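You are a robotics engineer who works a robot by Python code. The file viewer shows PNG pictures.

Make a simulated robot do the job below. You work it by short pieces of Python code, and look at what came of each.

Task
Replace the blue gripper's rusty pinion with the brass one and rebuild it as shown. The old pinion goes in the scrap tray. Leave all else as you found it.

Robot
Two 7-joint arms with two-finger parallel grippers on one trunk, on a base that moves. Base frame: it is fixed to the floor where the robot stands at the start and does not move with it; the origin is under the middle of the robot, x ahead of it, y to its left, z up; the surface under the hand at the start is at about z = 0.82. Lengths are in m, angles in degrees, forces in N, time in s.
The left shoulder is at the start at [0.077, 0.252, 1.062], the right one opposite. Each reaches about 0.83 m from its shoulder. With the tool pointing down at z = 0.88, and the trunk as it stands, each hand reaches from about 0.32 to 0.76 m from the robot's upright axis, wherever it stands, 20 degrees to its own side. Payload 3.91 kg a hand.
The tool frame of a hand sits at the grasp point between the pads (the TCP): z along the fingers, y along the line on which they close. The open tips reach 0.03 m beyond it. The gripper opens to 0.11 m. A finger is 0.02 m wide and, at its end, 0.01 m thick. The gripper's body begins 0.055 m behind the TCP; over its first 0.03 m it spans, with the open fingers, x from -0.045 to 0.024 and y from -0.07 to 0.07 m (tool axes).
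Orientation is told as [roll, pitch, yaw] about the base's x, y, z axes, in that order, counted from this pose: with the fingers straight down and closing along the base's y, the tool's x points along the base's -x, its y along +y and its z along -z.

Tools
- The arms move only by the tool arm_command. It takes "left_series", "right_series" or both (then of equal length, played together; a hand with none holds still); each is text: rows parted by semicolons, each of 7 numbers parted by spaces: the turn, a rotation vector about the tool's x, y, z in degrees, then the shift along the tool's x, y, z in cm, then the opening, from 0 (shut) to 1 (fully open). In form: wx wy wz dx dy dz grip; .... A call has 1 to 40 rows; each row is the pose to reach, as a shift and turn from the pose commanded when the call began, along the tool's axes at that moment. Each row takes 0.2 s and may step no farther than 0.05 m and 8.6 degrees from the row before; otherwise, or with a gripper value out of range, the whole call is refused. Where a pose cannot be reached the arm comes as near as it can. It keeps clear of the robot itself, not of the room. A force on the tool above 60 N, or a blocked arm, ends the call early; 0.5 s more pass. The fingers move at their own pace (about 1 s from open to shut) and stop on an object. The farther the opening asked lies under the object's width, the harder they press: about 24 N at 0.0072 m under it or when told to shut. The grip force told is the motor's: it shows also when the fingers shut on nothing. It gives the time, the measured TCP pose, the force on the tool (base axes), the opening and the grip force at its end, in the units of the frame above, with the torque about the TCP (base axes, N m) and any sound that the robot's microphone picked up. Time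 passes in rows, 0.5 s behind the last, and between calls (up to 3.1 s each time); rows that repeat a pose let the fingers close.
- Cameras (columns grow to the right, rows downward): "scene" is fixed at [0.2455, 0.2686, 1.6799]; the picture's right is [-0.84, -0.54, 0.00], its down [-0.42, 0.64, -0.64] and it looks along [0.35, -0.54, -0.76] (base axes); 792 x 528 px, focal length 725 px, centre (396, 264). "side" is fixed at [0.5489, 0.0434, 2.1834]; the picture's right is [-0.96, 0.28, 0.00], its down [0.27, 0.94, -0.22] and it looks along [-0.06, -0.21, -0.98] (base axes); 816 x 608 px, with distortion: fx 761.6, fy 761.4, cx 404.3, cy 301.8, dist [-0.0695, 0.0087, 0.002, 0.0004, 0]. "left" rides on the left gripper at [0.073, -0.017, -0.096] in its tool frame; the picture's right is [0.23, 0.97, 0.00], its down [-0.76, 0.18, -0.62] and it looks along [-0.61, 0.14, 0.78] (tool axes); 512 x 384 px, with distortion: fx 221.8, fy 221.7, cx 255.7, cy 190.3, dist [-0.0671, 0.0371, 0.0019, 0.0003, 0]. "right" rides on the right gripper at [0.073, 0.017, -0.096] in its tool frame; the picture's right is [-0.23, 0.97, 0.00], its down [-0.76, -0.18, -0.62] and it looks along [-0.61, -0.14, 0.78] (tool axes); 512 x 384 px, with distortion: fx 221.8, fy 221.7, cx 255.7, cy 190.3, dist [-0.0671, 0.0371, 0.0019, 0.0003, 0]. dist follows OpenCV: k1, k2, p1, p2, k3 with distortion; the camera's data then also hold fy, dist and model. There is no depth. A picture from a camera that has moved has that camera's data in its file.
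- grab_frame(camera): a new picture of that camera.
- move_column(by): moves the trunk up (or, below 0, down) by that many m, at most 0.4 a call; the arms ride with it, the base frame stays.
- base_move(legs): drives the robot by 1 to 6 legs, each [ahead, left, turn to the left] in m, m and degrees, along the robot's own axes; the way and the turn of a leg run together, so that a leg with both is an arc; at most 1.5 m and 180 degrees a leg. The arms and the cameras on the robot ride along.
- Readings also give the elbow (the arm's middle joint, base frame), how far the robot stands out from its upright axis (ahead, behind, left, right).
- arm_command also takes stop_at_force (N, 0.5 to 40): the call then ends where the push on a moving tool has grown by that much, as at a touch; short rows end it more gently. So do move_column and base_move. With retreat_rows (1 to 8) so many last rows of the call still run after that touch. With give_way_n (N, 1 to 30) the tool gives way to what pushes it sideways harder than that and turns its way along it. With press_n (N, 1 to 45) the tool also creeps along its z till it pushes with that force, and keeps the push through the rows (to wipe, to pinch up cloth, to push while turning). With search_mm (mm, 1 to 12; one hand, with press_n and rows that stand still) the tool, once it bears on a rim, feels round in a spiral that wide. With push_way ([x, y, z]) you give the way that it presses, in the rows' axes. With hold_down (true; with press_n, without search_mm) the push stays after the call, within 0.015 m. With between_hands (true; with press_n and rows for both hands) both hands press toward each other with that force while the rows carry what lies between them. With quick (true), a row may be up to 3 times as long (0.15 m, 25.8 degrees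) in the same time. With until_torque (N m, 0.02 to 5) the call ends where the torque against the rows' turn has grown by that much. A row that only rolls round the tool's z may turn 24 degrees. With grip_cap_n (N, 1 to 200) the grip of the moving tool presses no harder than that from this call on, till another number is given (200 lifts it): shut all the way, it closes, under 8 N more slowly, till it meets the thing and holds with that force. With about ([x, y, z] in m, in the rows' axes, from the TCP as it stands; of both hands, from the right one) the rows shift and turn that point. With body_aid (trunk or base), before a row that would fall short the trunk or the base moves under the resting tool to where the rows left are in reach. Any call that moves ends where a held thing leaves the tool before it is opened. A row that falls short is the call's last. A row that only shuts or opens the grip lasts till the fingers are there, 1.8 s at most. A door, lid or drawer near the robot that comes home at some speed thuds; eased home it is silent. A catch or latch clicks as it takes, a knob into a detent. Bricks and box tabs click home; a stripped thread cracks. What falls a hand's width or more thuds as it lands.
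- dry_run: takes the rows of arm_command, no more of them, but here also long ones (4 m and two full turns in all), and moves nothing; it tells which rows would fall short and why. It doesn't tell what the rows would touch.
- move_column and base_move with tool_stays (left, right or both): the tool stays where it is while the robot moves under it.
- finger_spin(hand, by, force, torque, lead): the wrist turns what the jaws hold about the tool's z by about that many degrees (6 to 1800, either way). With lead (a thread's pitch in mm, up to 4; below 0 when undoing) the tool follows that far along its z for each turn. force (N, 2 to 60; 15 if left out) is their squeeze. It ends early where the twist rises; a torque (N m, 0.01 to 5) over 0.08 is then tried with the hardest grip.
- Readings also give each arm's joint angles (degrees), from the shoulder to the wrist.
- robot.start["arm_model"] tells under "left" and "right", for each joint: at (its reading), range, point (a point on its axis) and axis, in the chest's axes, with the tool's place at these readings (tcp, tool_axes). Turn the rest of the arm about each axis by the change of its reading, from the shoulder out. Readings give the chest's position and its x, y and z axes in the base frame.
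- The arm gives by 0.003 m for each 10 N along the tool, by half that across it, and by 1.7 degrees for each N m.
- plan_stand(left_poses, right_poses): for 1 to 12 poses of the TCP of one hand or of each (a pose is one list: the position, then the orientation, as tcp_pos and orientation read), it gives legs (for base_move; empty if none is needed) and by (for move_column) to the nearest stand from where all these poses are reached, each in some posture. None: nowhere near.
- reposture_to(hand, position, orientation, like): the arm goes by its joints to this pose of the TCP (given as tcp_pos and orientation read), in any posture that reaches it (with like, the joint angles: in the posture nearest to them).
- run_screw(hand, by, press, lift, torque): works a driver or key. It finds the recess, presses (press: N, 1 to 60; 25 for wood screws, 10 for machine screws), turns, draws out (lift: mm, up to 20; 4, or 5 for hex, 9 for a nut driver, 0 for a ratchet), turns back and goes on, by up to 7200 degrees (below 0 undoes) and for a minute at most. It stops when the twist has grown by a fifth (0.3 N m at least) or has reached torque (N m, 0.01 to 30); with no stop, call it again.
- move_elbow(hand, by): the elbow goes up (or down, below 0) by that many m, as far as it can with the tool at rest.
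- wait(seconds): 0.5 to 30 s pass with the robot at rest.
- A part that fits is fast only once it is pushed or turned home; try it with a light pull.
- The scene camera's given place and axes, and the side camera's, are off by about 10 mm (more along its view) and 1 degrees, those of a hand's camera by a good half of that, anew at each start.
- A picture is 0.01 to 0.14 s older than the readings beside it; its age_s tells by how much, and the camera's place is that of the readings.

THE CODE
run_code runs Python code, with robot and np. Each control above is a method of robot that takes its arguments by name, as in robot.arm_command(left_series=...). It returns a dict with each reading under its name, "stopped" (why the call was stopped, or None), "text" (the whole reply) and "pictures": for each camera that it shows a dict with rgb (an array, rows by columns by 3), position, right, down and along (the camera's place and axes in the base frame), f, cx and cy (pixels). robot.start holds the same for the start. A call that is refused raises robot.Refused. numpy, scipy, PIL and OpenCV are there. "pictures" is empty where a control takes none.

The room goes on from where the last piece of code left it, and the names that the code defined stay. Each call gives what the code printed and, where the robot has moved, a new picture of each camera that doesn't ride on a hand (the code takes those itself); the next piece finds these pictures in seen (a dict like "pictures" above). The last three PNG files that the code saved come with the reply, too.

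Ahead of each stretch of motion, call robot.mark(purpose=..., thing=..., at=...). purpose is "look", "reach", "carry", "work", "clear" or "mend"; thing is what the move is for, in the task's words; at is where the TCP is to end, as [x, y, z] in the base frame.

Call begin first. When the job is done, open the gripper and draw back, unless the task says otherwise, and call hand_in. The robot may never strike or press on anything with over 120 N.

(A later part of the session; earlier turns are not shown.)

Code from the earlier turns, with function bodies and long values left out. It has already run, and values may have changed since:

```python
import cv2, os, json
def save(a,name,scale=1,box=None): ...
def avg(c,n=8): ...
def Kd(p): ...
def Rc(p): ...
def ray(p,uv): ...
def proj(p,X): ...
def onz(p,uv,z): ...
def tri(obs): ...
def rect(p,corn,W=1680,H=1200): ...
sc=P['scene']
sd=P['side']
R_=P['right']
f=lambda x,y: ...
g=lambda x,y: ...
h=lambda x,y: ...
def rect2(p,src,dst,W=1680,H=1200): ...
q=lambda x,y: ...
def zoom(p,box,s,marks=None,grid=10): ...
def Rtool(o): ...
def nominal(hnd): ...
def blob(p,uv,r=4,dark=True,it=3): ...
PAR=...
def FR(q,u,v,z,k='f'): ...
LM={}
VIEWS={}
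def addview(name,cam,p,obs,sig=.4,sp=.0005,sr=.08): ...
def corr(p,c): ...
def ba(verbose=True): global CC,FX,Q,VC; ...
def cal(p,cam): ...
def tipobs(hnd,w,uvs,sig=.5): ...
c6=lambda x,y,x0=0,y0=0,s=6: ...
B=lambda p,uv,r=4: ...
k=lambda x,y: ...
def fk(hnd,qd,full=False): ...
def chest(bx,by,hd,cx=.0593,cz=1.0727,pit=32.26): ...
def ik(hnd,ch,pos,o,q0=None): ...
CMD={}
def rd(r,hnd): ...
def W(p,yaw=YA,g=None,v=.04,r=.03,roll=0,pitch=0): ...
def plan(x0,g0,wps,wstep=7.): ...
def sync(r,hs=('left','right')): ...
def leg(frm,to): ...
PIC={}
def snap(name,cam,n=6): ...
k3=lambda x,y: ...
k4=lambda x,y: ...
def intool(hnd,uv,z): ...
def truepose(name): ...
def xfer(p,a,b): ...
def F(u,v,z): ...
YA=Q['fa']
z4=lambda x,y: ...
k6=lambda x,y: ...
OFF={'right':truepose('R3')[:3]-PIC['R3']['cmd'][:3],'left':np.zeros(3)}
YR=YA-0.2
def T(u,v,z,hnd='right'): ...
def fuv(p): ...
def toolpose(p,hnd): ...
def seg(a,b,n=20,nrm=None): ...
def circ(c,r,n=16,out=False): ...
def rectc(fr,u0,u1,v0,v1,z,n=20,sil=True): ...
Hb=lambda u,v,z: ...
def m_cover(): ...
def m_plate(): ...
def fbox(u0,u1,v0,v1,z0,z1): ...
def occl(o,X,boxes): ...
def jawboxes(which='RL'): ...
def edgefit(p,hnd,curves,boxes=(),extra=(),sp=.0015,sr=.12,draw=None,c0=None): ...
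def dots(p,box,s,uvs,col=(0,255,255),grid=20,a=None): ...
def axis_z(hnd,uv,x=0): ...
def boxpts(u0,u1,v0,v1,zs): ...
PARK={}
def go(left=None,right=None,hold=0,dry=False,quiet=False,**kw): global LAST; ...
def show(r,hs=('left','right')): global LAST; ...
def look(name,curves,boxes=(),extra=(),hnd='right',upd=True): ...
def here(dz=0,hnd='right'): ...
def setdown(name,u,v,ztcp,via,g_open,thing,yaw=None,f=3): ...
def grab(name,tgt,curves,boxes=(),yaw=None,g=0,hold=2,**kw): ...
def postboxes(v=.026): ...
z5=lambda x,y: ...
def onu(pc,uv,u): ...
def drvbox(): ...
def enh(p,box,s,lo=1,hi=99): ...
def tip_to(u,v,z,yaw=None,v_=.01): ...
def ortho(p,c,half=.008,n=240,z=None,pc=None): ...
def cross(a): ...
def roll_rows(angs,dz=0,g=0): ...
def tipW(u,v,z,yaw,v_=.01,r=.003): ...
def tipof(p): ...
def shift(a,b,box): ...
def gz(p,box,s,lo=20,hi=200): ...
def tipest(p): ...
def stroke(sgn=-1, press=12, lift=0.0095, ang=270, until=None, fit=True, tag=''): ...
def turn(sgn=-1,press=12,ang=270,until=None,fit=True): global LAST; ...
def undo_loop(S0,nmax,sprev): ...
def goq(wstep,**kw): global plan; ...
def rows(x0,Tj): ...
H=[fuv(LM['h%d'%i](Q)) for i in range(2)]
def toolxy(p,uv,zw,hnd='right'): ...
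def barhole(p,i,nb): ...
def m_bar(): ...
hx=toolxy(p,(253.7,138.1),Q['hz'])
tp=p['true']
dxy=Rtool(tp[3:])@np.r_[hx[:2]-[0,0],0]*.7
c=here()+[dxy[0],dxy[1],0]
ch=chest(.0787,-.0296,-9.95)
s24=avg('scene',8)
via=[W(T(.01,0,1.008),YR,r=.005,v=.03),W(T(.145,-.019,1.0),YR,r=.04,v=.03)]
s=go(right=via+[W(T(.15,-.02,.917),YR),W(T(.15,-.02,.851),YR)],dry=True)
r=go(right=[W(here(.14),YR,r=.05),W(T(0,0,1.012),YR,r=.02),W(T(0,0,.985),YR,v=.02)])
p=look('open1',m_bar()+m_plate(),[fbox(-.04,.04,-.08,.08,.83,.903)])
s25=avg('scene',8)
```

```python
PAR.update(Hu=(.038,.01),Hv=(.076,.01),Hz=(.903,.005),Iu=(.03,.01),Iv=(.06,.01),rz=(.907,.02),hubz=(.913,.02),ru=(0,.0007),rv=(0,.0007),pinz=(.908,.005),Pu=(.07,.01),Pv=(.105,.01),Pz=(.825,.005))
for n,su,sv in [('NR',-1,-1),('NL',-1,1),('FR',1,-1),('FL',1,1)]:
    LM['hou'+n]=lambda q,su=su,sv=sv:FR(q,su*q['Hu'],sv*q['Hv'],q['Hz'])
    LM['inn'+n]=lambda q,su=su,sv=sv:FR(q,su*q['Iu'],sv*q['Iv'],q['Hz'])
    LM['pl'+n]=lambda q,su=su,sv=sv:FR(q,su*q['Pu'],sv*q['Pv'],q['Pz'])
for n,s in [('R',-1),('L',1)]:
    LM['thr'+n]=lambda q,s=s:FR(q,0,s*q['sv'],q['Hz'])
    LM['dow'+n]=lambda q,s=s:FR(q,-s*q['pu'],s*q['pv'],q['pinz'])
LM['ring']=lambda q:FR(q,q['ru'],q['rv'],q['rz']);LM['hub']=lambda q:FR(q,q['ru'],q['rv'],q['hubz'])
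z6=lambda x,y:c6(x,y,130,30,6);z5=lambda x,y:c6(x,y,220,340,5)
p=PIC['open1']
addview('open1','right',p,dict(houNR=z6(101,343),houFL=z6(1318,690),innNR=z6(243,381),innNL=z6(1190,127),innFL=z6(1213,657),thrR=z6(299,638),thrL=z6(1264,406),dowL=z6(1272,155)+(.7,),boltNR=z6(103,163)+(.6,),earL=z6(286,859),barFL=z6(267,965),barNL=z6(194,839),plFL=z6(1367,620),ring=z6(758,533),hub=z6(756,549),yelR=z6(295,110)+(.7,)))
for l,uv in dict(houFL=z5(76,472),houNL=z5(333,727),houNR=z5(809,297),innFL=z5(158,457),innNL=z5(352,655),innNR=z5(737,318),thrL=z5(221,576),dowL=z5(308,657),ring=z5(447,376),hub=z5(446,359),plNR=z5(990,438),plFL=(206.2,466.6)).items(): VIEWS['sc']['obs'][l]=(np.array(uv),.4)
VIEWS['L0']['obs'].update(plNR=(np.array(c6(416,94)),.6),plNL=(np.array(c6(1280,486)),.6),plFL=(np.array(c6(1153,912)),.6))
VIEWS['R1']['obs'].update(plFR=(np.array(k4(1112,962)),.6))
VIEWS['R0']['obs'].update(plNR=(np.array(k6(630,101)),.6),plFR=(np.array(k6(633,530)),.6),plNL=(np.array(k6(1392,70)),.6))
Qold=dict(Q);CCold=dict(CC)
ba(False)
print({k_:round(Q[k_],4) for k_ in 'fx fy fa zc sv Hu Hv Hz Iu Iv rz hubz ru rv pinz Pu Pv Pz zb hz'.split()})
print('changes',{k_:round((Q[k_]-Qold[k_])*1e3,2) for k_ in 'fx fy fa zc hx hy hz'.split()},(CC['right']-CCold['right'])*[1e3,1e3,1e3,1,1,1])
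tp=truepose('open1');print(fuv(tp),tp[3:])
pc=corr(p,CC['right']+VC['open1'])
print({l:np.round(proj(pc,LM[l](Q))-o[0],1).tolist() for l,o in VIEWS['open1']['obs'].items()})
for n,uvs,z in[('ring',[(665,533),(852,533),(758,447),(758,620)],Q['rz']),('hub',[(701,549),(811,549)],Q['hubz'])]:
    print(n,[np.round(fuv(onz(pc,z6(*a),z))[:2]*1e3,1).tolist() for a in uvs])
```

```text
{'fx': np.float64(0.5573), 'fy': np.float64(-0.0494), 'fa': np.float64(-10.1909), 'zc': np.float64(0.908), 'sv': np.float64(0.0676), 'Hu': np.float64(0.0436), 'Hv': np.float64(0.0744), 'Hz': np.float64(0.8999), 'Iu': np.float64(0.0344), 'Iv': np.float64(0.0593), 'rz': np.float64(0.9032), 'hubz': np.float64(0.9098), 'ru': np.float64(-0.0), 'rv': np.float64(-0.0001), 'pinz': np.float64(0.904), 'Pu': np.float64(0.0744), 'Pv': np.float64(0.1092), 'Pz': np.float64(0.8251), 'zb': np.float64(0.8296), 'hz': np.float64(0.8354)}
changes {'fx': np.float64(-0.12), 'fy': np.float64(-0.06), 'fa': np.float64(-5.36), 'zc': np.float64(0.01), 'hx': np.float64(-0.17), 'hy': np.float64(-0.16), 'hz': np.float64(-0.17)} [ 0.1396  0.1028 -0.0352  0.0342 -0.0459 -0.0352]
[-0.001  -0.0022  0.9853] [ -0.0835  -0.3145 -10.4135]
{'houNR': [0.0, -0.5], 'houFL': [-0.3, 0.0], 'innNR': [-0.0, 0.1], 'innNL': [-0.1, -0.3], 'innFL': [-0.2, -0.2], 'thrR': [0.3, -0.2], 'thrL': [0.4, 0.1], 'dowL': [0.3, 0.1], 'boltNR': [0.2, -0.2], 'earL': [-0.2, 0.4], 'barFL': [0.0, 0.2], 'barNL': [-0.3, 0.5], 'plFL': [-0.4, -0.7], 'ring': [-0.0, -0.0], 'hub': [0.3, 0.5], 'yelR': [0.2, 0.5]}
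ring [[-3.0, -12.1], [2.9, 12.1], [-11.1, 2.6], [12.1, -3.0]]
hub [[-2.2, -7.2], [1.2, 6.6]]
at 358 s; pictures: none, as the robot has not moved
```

```python
def m_plate(): return rectc(F,-Q['Pu'],Q['Pu'],-Q['Pv'],Q['Pv'],Q['Pz'],12)
def m_house():
    inn=rectc(F,-Q['Iu'],Q['Iu'],-Q['Iv'],Q['Iv'],Q['Hz'],16)
    for c in inn: c['N']=-c['N']
    return rectc(F,-Q['Hu'],Q['Hu'],-Q['Hv'],Q['Hv'],Q['Hz'],24)+inn+[circ(LM['thr'+n](Q),.0027,10) for n in 'RL']
def hboxes(v=.026): return [fbox(-.043,.043,-.074,.074,.83,.898)]+[fbox(s*.025-.007,s*.025+.007,-s*v-.008,-s*v+.008,.9,.953) for s in(1,-1)]+[fbox(-.075,-.043,s*.04-.013,s*.04+.013,.85,.9) for s in(1,-1)]
MH=lambda:m_house()+m_bar()+m_plate()
pose=edgefit(PIC['open1'],'right',MH(),hboxes());OFF['right']=pose[:3]-PIC['open1']['cmd'][:3]
r=go(right=[W(T(0,0,.95),YR,.32,v=.02)],quiet=True)
p=look('ring_pre',MH(),hboxes())
r=grab('ring',T(0,0,.9312),MH(),hboxes())
assert .021<r['right_grip_width']<.027
robot.mark(purpose='work',thing='ring on the pinion',at=F(0,0,.96).tolist())
r=go(right=[W(here(.028),YR,v=.004)],stop_at_force=12)
p=look('ring_up',MH(),hboxes(),[((-.013,-.013,.025),(.013,.013,.038))],upd=False)
save(np.concatenate([dots(PIC[n],(195,70,315,190),4.5,PIC[n]['marks'],grid=20) for n in('ring_pre','ring_grip','ring_up')],1),'a.png')
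```

```text
fit n=147 med 0.11 px sd [0.3 0.5 0.2]  uvz [-0.0011 -0.0018  0.9845] ang [ -0.24  -0.58 -10.54]  true-cmd [-0.1 -0.7 -3.2]  rd-cmd [ 0.5 -1.1 -0.5]
fit n=151 med 0.11 px sd [0.3 0.4 0.2]  uvz [0.0014 0.0016 0.9493] ang [ -0.24  -0.48 -10.54]  true-cmd [ 1.5  0.6 -3.9]  rd-cmd [ 1.2  0.8 -0.9]
t=361.3 right uvz [-0.0014  0.0008  0.9356] [ -0.1  -0.4 -10.5] F [-0.18, -0.17, 0.01] T [-0.02, -0.02, 0.01] w 0.0229 gf 24.2 rd-cmd [0.3 1.6 0.5] margin 24
fit n=152 med 0.17 px sd [0.2 0.3 0.1]  uvz [-0.0004  0.0007  0.9322] ang [ -0.18  -0.56 -10.53]  true-cmd [ 1.3  1.4 -2.9]  rd-cmd [0.3 1.6 0.5]
t=363.4 right uvz [-0.0003 -0.0006  0.9628] [ -0.1  -0.4 -10.5] F [0.0, 0.4, -0.2] T [-0.02, -0.01, -0.01] w 0.0229 gf 24.0 rd-cmd [ 1.1  0.  -0.3] margin 21
fit n=152 med 0.11 px sd [0.3 0.4 0.2]  uvz [-0.0002 -0.0002  0.9598] ang [ -0.28  -0.41 -10.51]  true-cmd [ 1.3  0.4 -3.3]  rd-cmd [ 1.1  0.  -0.3]
at 363 s; pictures: scene, side, a.png
```

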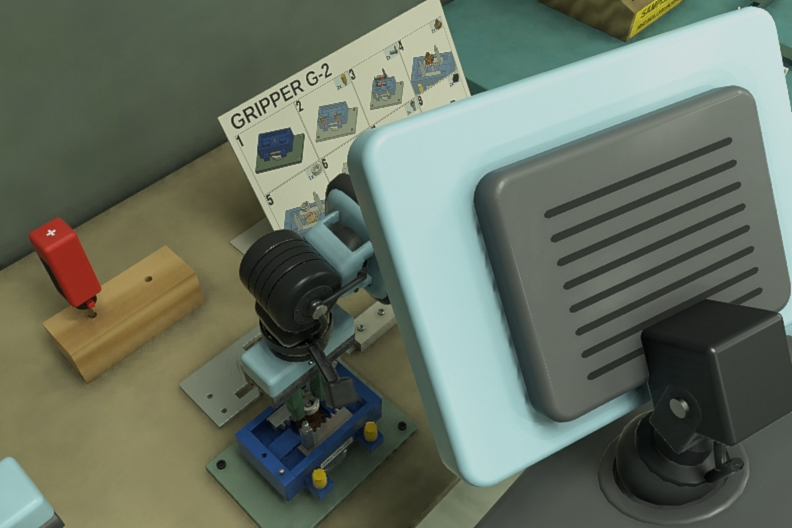

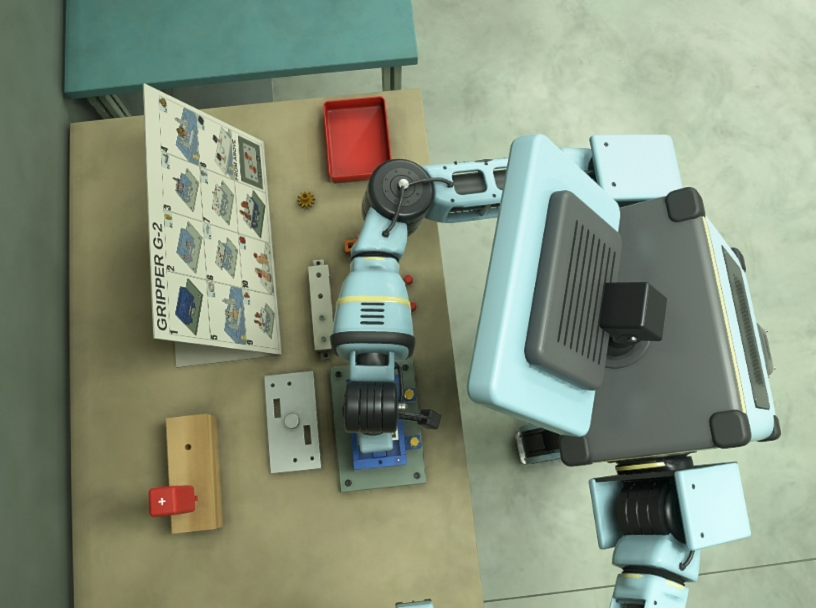

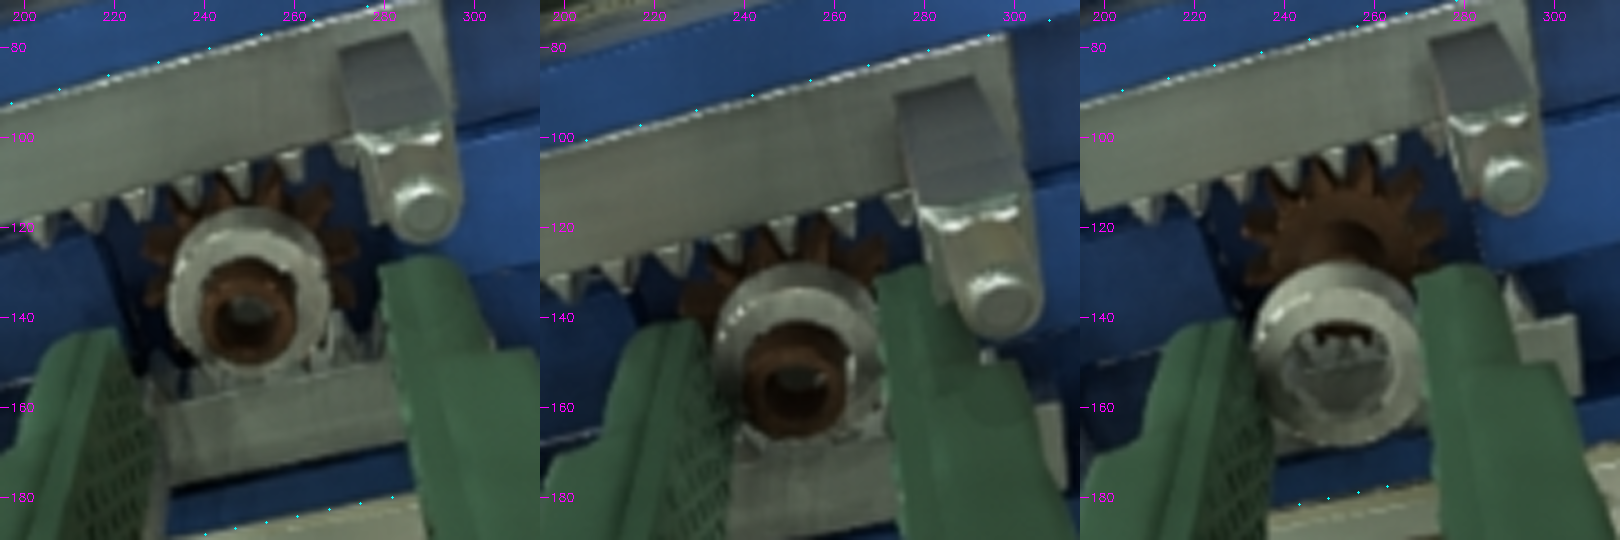

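```python
OFF['right']=np.array([.0013,.0008,-.0032]);CMD['right'][3:5]=[-.15,-.4];CMD['right'][5]-=.1
YR=YA
setdown('ring',-.08,-.315,.853,[W(T(0,-.002,1.005),YR,r=.02),W(T(-.06,-.2,.99),YR,r=.06)],.33,'ring on the pinion')
robot.mark(purpose='reach',thing='rusty pinion',at=F(0,0,.932).tolist())
r=go(right=[W(here(.10),YR,r=.04),W(T(-.03,-.12,1.01),YR,r=.05),W(T(0,0,1.012),YR,.27,r=.02),W(T(0,0,.96),YR,v=.02)])
p=look('pin_pre',MH(),hboxes())
def ortho2(p,c,hu,hv,ppm=10,pc=None):
    pc=pc or p['cal'];nu,nv=int(2*hu*1e3*ppm),int(2*hv*1e3*ppm)
    U,V=np.meshgrid(np.linspace(hu,-hu,nu),np.linspace(hv,-hv,nv),indexing='ij')
    a=np.radians(Q['fa']);X=np.stack([c[0]+U*np.cos(a)-V*np.sin(a),c[1]+U*np.sin(a)+V*np.cos(a),np.full_like(U,c[2])],-1)
    uv=proj(pc,X.reshape(-1,3)).reshape(nu,nv,2).astype(np.float32)
    return np.clip(cv2.remap(p['rgbf'],uv[...,0],uv[...,1],cv2.INTER_CUBIC),0,255).astype(np.uint8)
def gam(a,g=.7): return (255*(a/255.)**g).astype(np.uint8)
save(cross(gam(ortho2(p,F(0,0,.896),.04,.04,12))),'a.png')
save(np.concatenate([gam(zoom(p,(200,75,310,175),6,grid=10)),zoom(PIC['ring_left'],(205,95,305,195),6,grid=10)],1),'b.png')
```

```text
t=368.1 right uvz [-0.0803 -0.3149  0.8527] [ 0.2  0.2 -9.8] F [0.0, 0.4, -0.1] T [-0.02, -0.01, 0.03] w 0.0229 gf 23.9 rd-cmd [1.1 0.9 0. ] margin 12
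   | stopped in row 6 (right hand): the force on the tool changed by as much as was asked; the commanded pose now lies on the row's line, as far along as the tool got
t=372.6 right uvz [-0.001  -0.0013  0.964 ] [ 0.1  0.1 -9.9] F [0.0, 0.8, 0.1] T [-0.02, -0.01, 0.03] w 0.0301 gf 0.0 rd-cmd [ 0.1 -0.3  0.8] margin 20
fit n=148 med 0.11 px sd [0.3 0.4 0.2]  uvz [-0.0006 -0.0005  0.9623] ang [ -0.21   0.04 -10.07]  true-cmd [ 0.6  0.4 -0.9]  rd-cmd [ 0.1 -0.3  0.8]
at 373 s; pictures: scene, side, a.png, b.png
```

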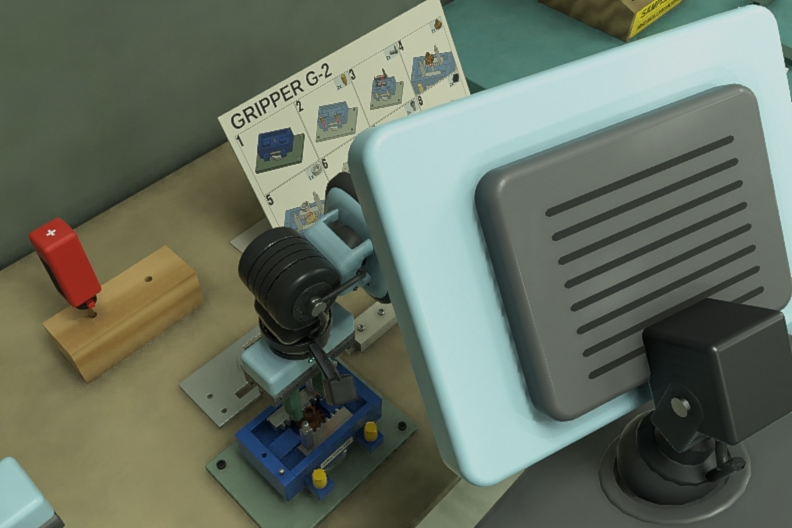

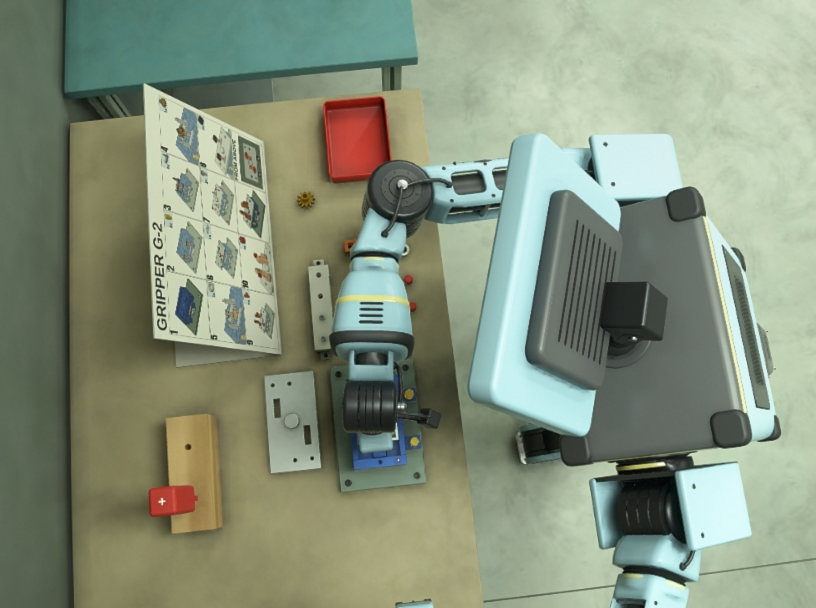

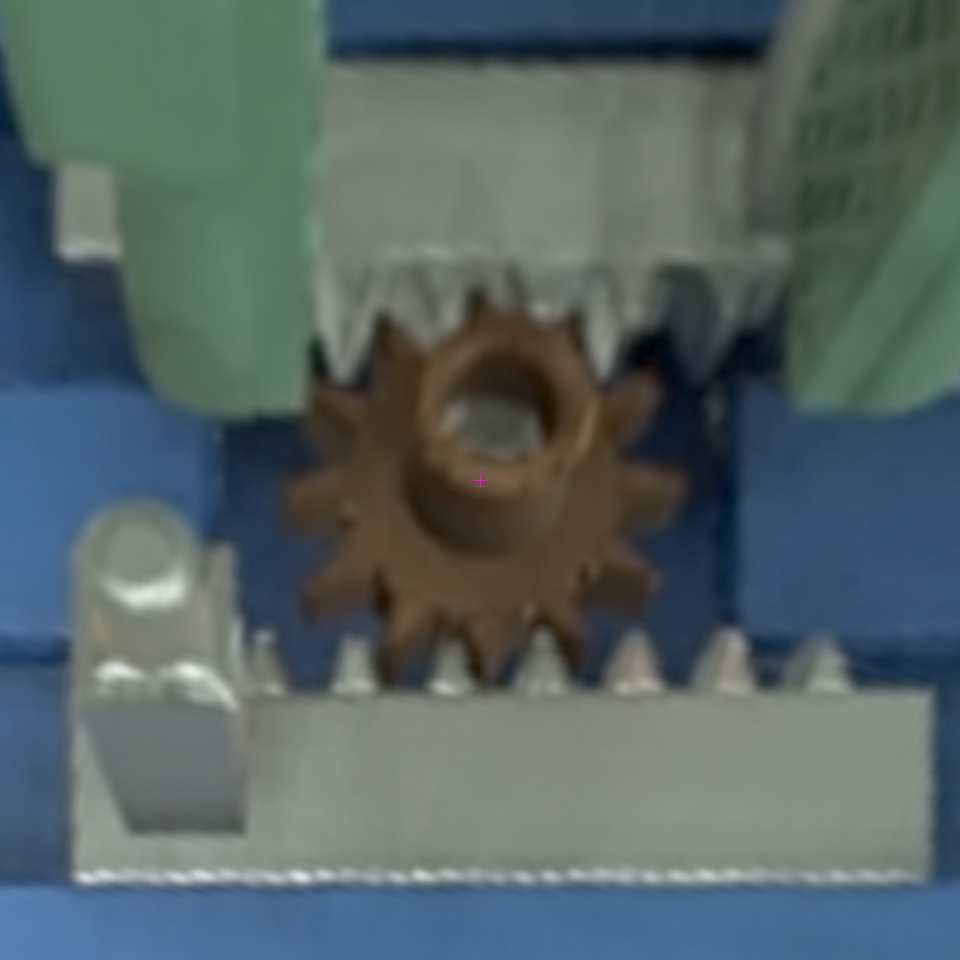

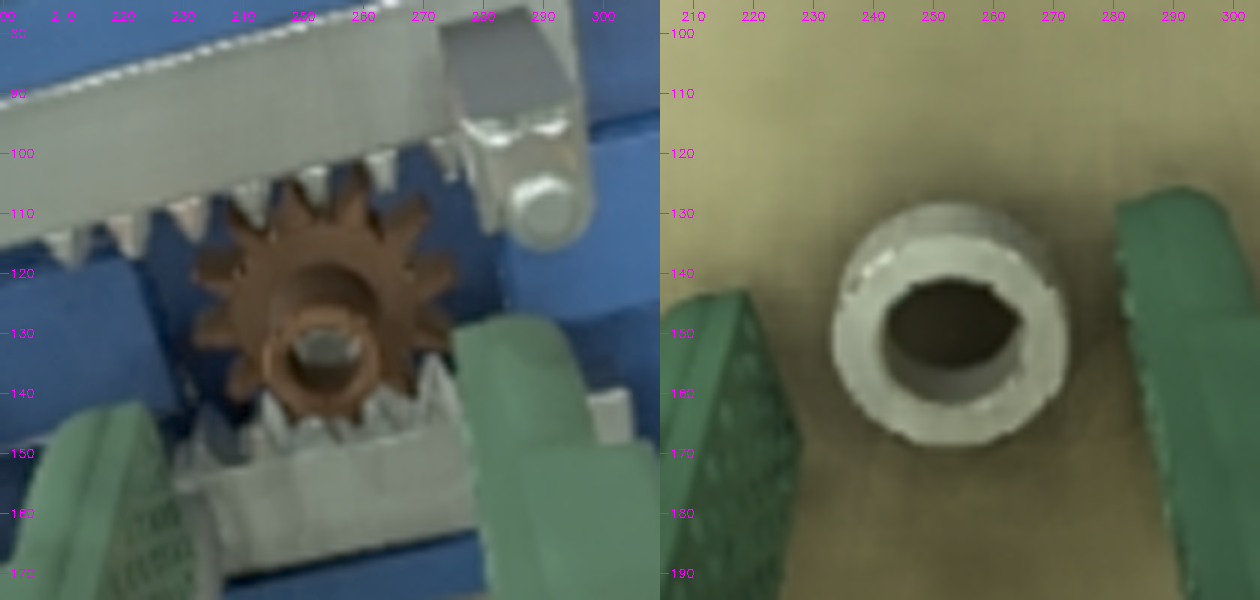

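```python
r=grab('old',T(0,0,.9325),MH(),hboxes())
assert .011<r['right_grip_width']<.016
robot.mark(purpose='work',thing='rusty pinion',at=F(0,0,.97).tolist())
r=go(right=[W(here(.015),YR,v=.003,r=0),W(here(.036),YR,v=.005)],stop_at_force=10)
assert not r['stopped']
p=look('old_up',MH(),hboxes(),[((-.018,-.018,.02),(.018,.018,.05))],upd=False)
SD=cal(sd,'side');SC=cal(sc,'scene')
pc=corr(PIC['R1'],CC['right']+VC['R1']);pc2=corr(PIC['R2'],CC['right']+VC['R2'])
TR=[tri([(SD,a),(pc,k4(*b)),(pc2,k4(*c))]) for a,b,c in [((383,97),(82,1052),(113,1178)),((324,100),(268,1238),(252,1330)),((392,176),(335,930),(365,1100))]]
for t in TR: print(fuv(t[0]),t[1])
TC=fuv((TR[1][0]+TR[2][0])/2);print('tray centre',TC)
print('brass',[fuv(tri([(SD,a),(pc,k4(*b))])[0]) for a,b in[(c6(150,153,280,170),(565,1206)),(c6(156,180,280,170),(572,1191))]])
save(np.concatenate([gam(zoom(PIC[n],(200,75,310,185),6,grid=10)) for n in('old_grip','old_up')],1),'a.png')
save(zoom(PIC['R0'] if 'R0' in PIC else R_,(0,110,115,190),8,grid=0),'b.png')
```

```text
t=375.5 right uvz [-0.      0.0005  0.9363] [ 0.   0.3 -9.9] F [0.13, 0.15, -0.12] T [0.01, -0.02, -0.06] w 0.013 gf 24.3 rd-cmd [0.7 0.9 2.9] margin 22
fit n=154 med 0.11 px sd [0.2 0.3 0.1]  uvz [0.0005 0.0003 0.9325] ang [ -0.21   0.11 -10.02]  true-cmd [ 1.1  0.6 -0.9]  rd-cmd [0.7 0.9 2.9]
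t=378.1 right uvz [0.0001 0.0008 0.9731] [-0.1  0.3 -9.9] F [0.6, 0.7, 0.2] T [-0.03, 0.01, -0.05] w 0.013 gf 23.8 rd-cmd [0.8 1.1 3.7] margin 19
fit n=153 med 0.12 px sd [0.3 0.4 0.2]  uvz [0.0002 0.0013 0.9689] ang [ -0.29   0.18 -10.02]  true-cmd [ 1.   1.7 -0.5]  rd-cmd [0.8 1.1 3.7]
[-0.0724 -0.6177  0.8499] [array([-0.1,  0.1]), array([0.4, 0.2]), array([-0.6, -0.2])]
[ 0.0439 -0.6252  0.8426] [array([-1.1,  1.2]), array([-1.4,  0.3]), array([-0.5, -0.7])]
[-0.0733 -0.4618  0.8335] [array([-0.4, -1. ]), array([ 3. , -1.7]), array([-1.8,  0.6])]
tray centre [-0.0147 -0.5435  0.838 ]
brass [array([ 0.0933, -0.435 ,  0.8414]), array([ 0.094 , -0.4358,  0.8181])]
at 378 s; pictures: scene, side, a.png, b.png
```

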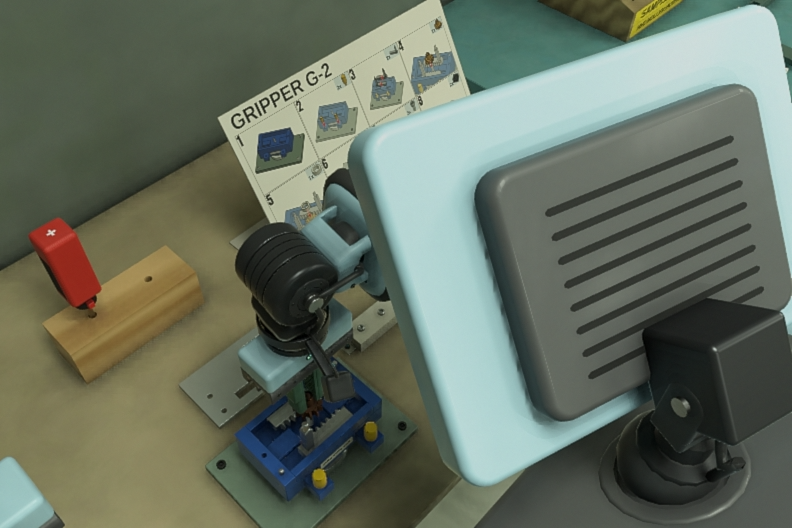

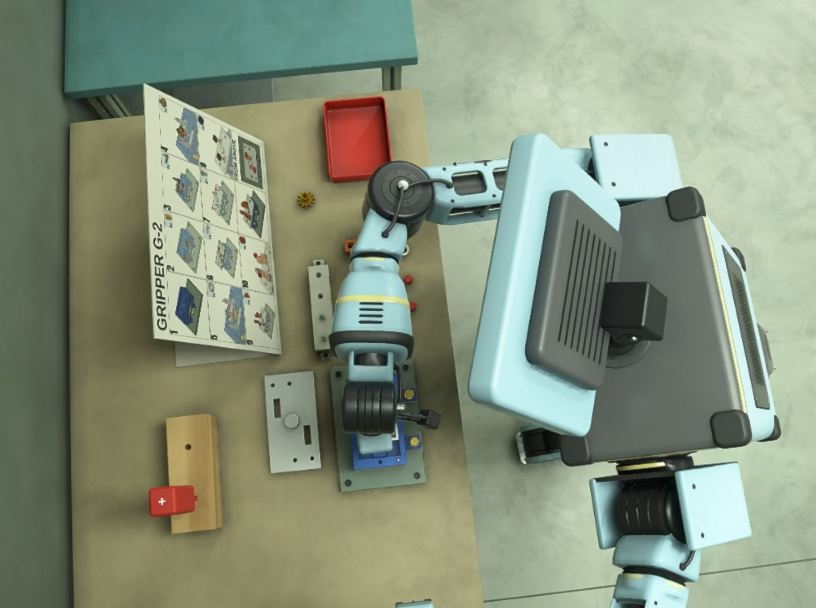

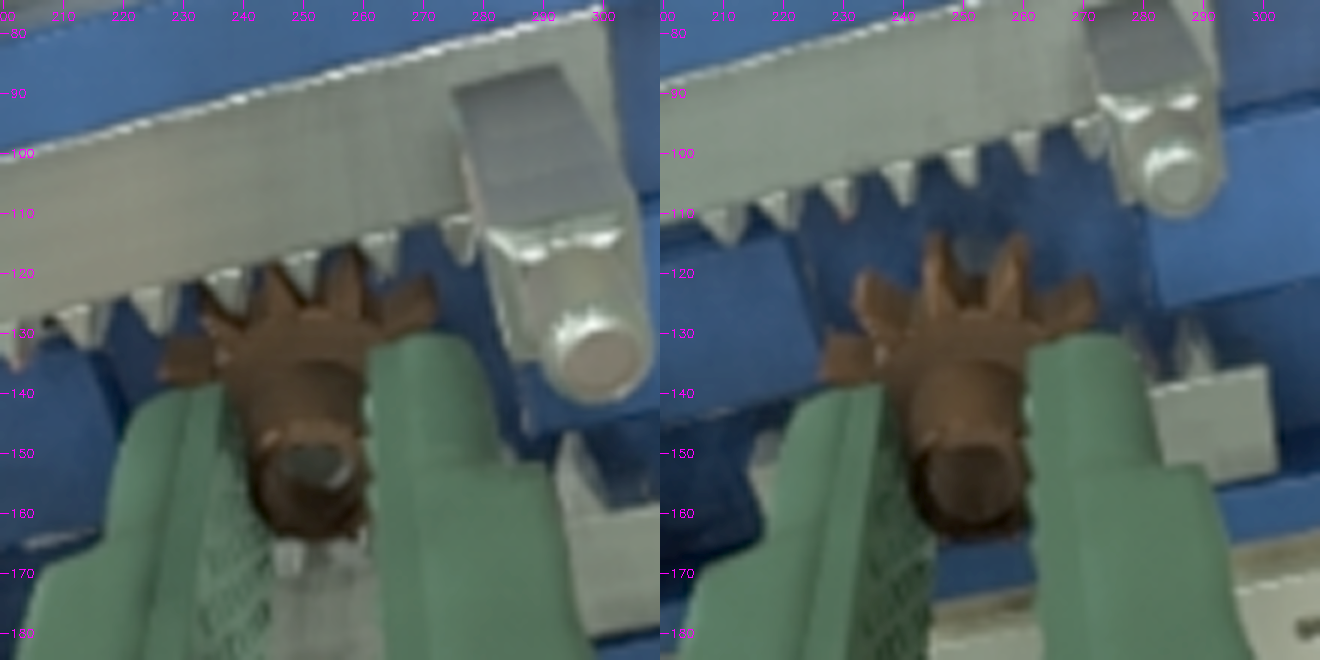

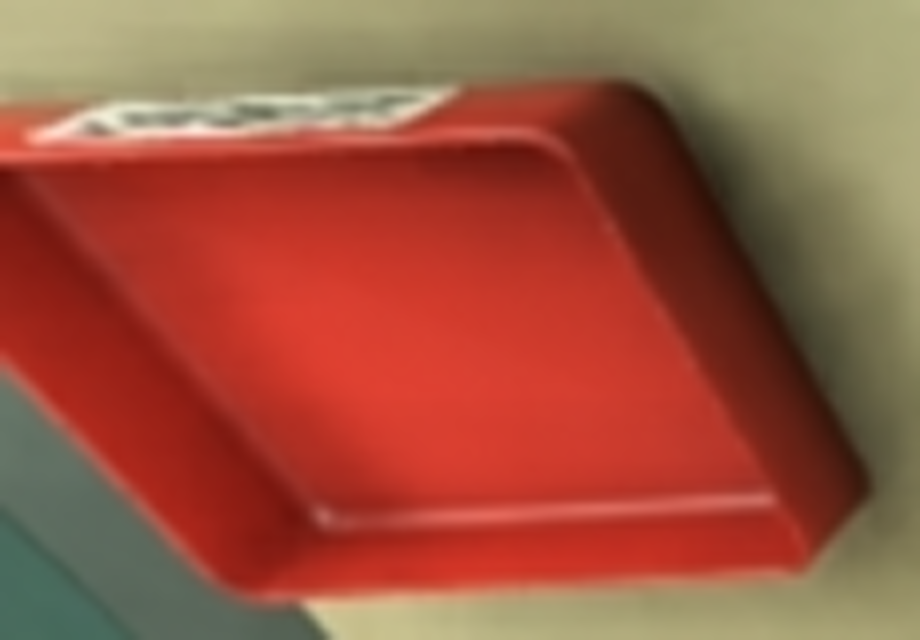

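```python
OFF['right']=np.array([.001,.0007,-.0009])
via=[W(T(0,-.002,1.012),YR,r=.02),W(T(-.005,-.2,1.0),YR,r=.05),W(T(-.01,-.535,.975),YR,r=.05)]
assert 'every row' in go(right=via+[W(T(-.01,-.535,.86),YR)],dry=True)
robot.mark(purpose='carry',thing='rusty pinion',at=F(-.01,-.535,.866).tolist())
r=go(right=via+[W(T(-.01,-.535,.878),YR,v=.025)],quiet=True)
r=go(right=[W(T(-.01,-.535,.857),YR,v=.0025)],stop_at_force=3)
assert r['stopped']
robot.mark(purpose='clear',thing='rusty pinion',at=F(-.01,-.535,.93).tolist())
r=go(right=[W(here(),YR,.27)],hold=1,quiet=True);snap('old_left','right')
robot.mark(purpose='reach',thing='brass pinion',at=F(.0935,-.4353,.865).tolist())
r=go(right=[W(here(.065),YR,r=.025),W(T(.0935,-.4353,.935),YR,r=.025),W(T(.0935,-.4353,.895),YR,v=.02)])
p=look('new_pre',m_bar(),upd=False)
save(np.concatenate([zoom(PIC['old_left'],(160,60,350,200),4,grid=20),dots(p,(200,60,390,200),4,p['marks'])],1),'b.png')
save(cross(gam(ortho2(p,F(.0935,-.4353,.827),.025,.025,14))),'a.png')
```

```text
19 rows: every row is in reach
t=384.0 right uvz [-0.0102 -0.535   0.8706] [-0.1  0.2 -9.9] F [-0.7, 0.0, -0.3] T [0.01, 0.01, 0.0] w 0.013 gf 24.3 rd-cmd [0.8 0.7 0. ] margin 17
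   | stopped in row 7 (right hand): the force on the tool changed by as much as was asked; the commanded pose now lies on the row's line, as far along as the tool got
t=387.0 right uvz [ 0.0926 -0.4342  0.8952] [  0.2   0.1 -10.1] F [-0.7, -0.6, 0.8] T [0.04, 0.0, 0.03] w 0.03 gf 0.1 rd-cmd [ 0.3  1.9 -0.7] margin 20
fit n=7 med 0.20 px sd [1.2 0.7 1.1]  uvz [ 0.0932 -0.4361  0.8932] ang [  0.27   0.14 -10.03]  true-cmd [ 0.6  0.  -2.7]  rd-cmd [ 0.3  1.9 -0.7]
at 387 s; pictures: scene, side, b.png, a.png
```

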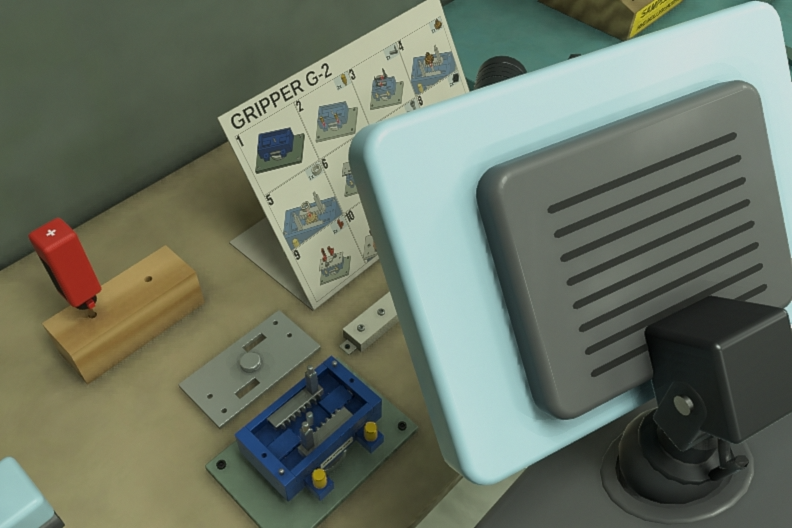

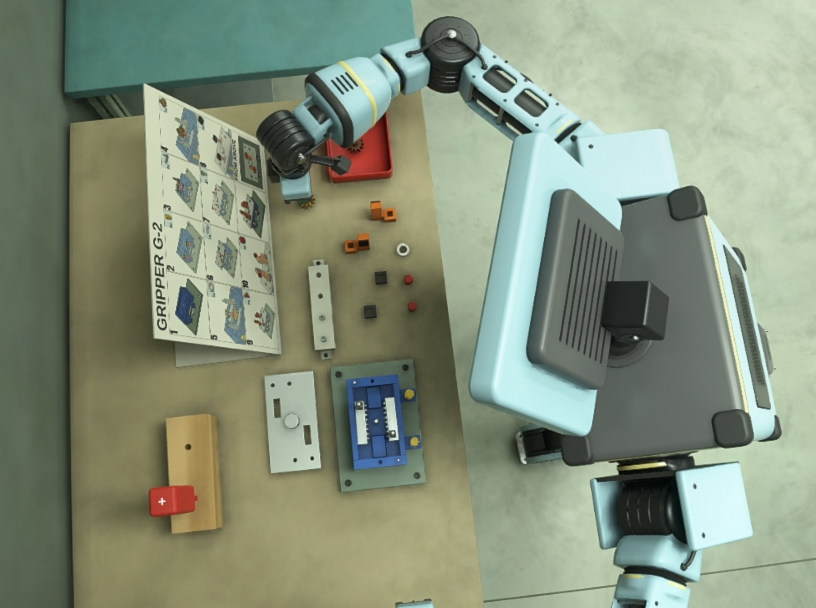

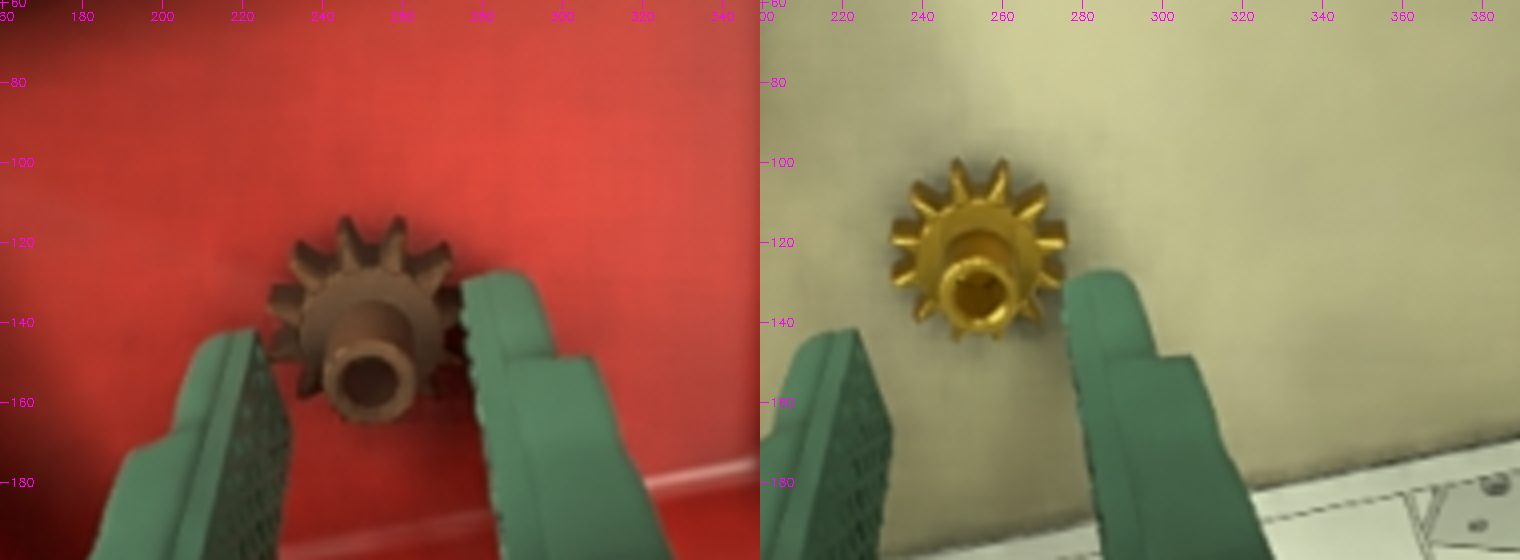

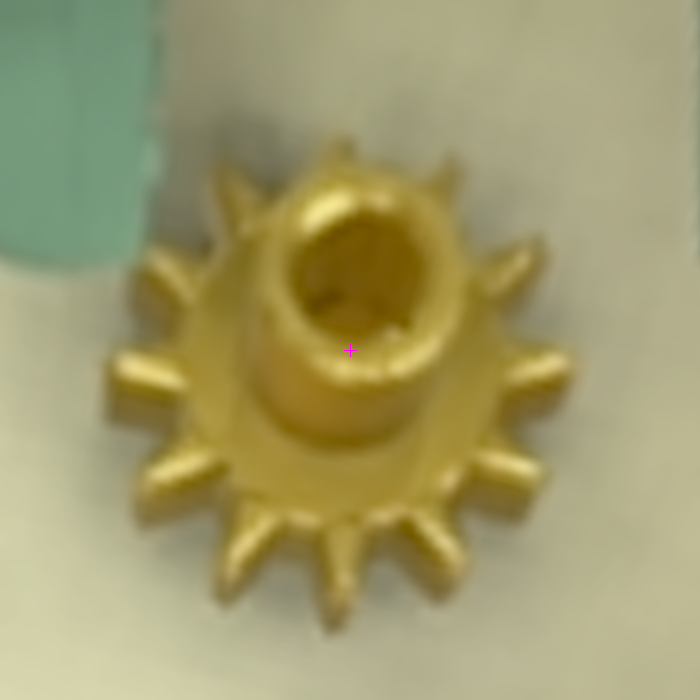

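```python
pc=p['cal'];g_uv=proj(pc,F(.0935-.00107,-.4353+.00064,.827))
A=onz(pc,(253.6,133.0),.844);Bc=onz(pc,g_uv,.829);print(fuv(A),fuv(Bc))
ctr=(A+Bc)/2
off=p['true'][:3]-p['cmd'][:3];off[2]=-.0018
tgt=np.r_[ctr[:2],.8665]-off
r=grab('new',tgt,None,yaw=YR-2)
assert .011<r['right_grip_width']<.016
robot.mark(purpose='carry',thing='brass pinion',at=F(0,0,.9325).tolist())
OFF['right']=np.array([.001,.0007,-.0012])
r=go(right=[W(here(.09),YR-2,r=.04,v=.03),W(T(.04,-.2,1.01),YR,r=.06),W(T(0,0,1.015),YR,r=.02),W(T(0,0,.962),YR,v=.02)])
p=look('new_up',MH(),hboxes(),[((-.018,-.018,.02),(.018,.018,.05))])
save(np.concatenate([gam(zoom(PIC[n],(210,90,300,175),7,grid=10)) for n in('old_up','new_up')],1),'a.png')
```

```text
[ 0.091  -0.4348  0.844 ] [ 0.0916 -0.4345  0.829 ]
t=389.9 right uvz [ 0.0917 -0.4348  0.8669] [  0.2   0.2 -12.1] F [0.02, 0.03, 0.1] T [0.04, 0.02, 0.01] w 0.0132 gf 24.3 rd-cmd [ 0.9 -0.2 -1.4] margin 23
t=393.9 right uvz [0.0002 0.0004 0.9634] [  0.    0.3 -10.2] F [-0.2, -0.7, -0.2] T [-0.03, 0.01, -0.01] w 0.0132 gf 24.1 rd-cmd [1.3 1.  0.2] margin 19
fit n=152 med 0.12 px sd [0.3 0.4 0.2]  uvz [-0.0001  0.0007  0.9612] ang [ -0.09   0.18 -10.27]  true-cmd [ 1.   1.5 -2. ]  rd-cmd [1.3 1.  0.2]
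at 394 s; pictures: scene, side, a.png
```

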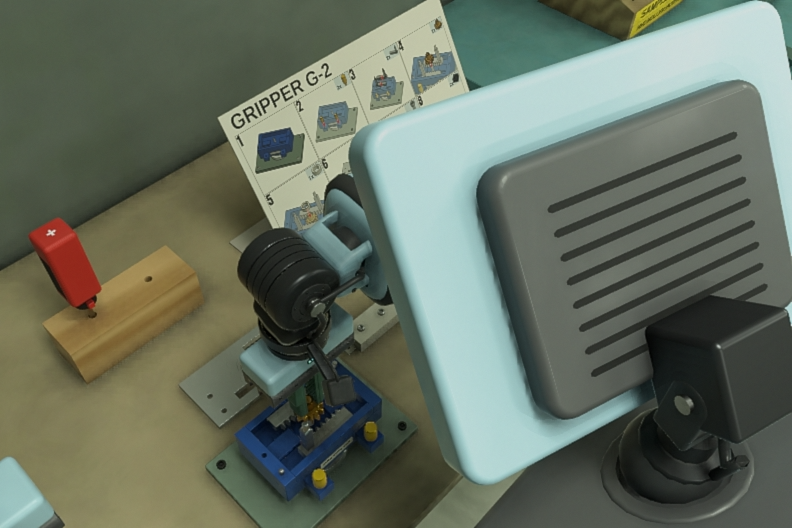

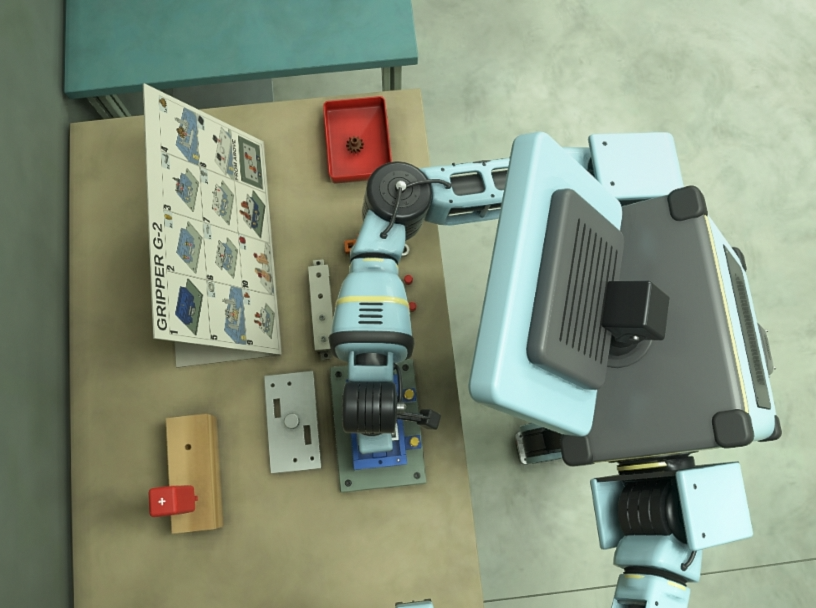

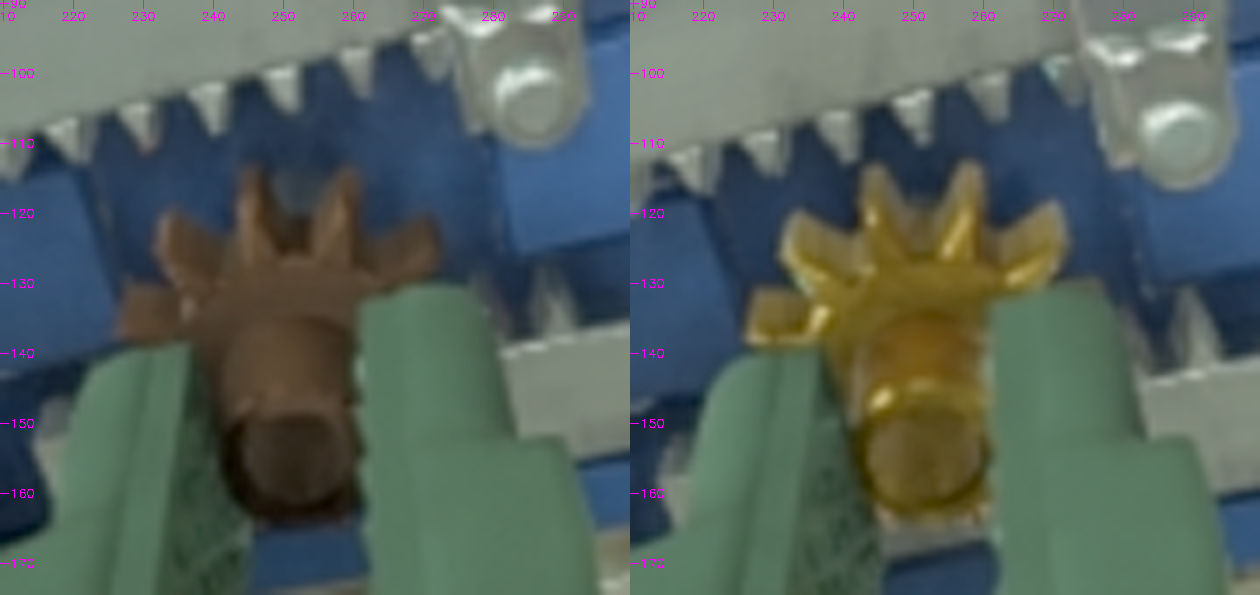

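```python
robot.mark(purpose='work',thing='brass pinion',at=F(0,0,.9325).tolist())
yw=YR-1.1
r=go(right=[W(T(.0003,0,.957),yw,v=.003,r=0),W(T(.0003,0,.928),yw,v=.002)],stop_at_force=4)
p=look('new_in',MH(),hboxes(),[((-.018,-.018,.02),(.018,.018,.05))],upd=False)
save(np.concatenate([gam(zoom(PIC[n],(210,90,300,175),7,grid=10)) for n in('old_grip','new_in')],1),'a.png')
```

```text
t=397.6 right uvz [-0.0002  0.0004  0.938 ] [  0.1   0.4 -11.2] F [0.3, 0.7, -0.1] T [0.01, -0.01, -0.01] w 0.0131 gf 23.8 rd-cmd [ 0.6  1.9 -0. ] margin 22
   | stopped in row 16 (right hand): the force on the tool changed by as much as was asked; the commanded pose now lies on the row's line, as far along as the tool got
fit n=154 med 0.18 px sd [0.2 0.3 0.1]  uvz [ 0.0004 -0.0001  0.9342] ang [ -0.05   0.14 -11.08]  true-cmd [ 1.1  1.4 -3.8]  rd-cmd [ 0.6  1.9 -0. ]
at 398 s; pictures: scene, side, a.png
```

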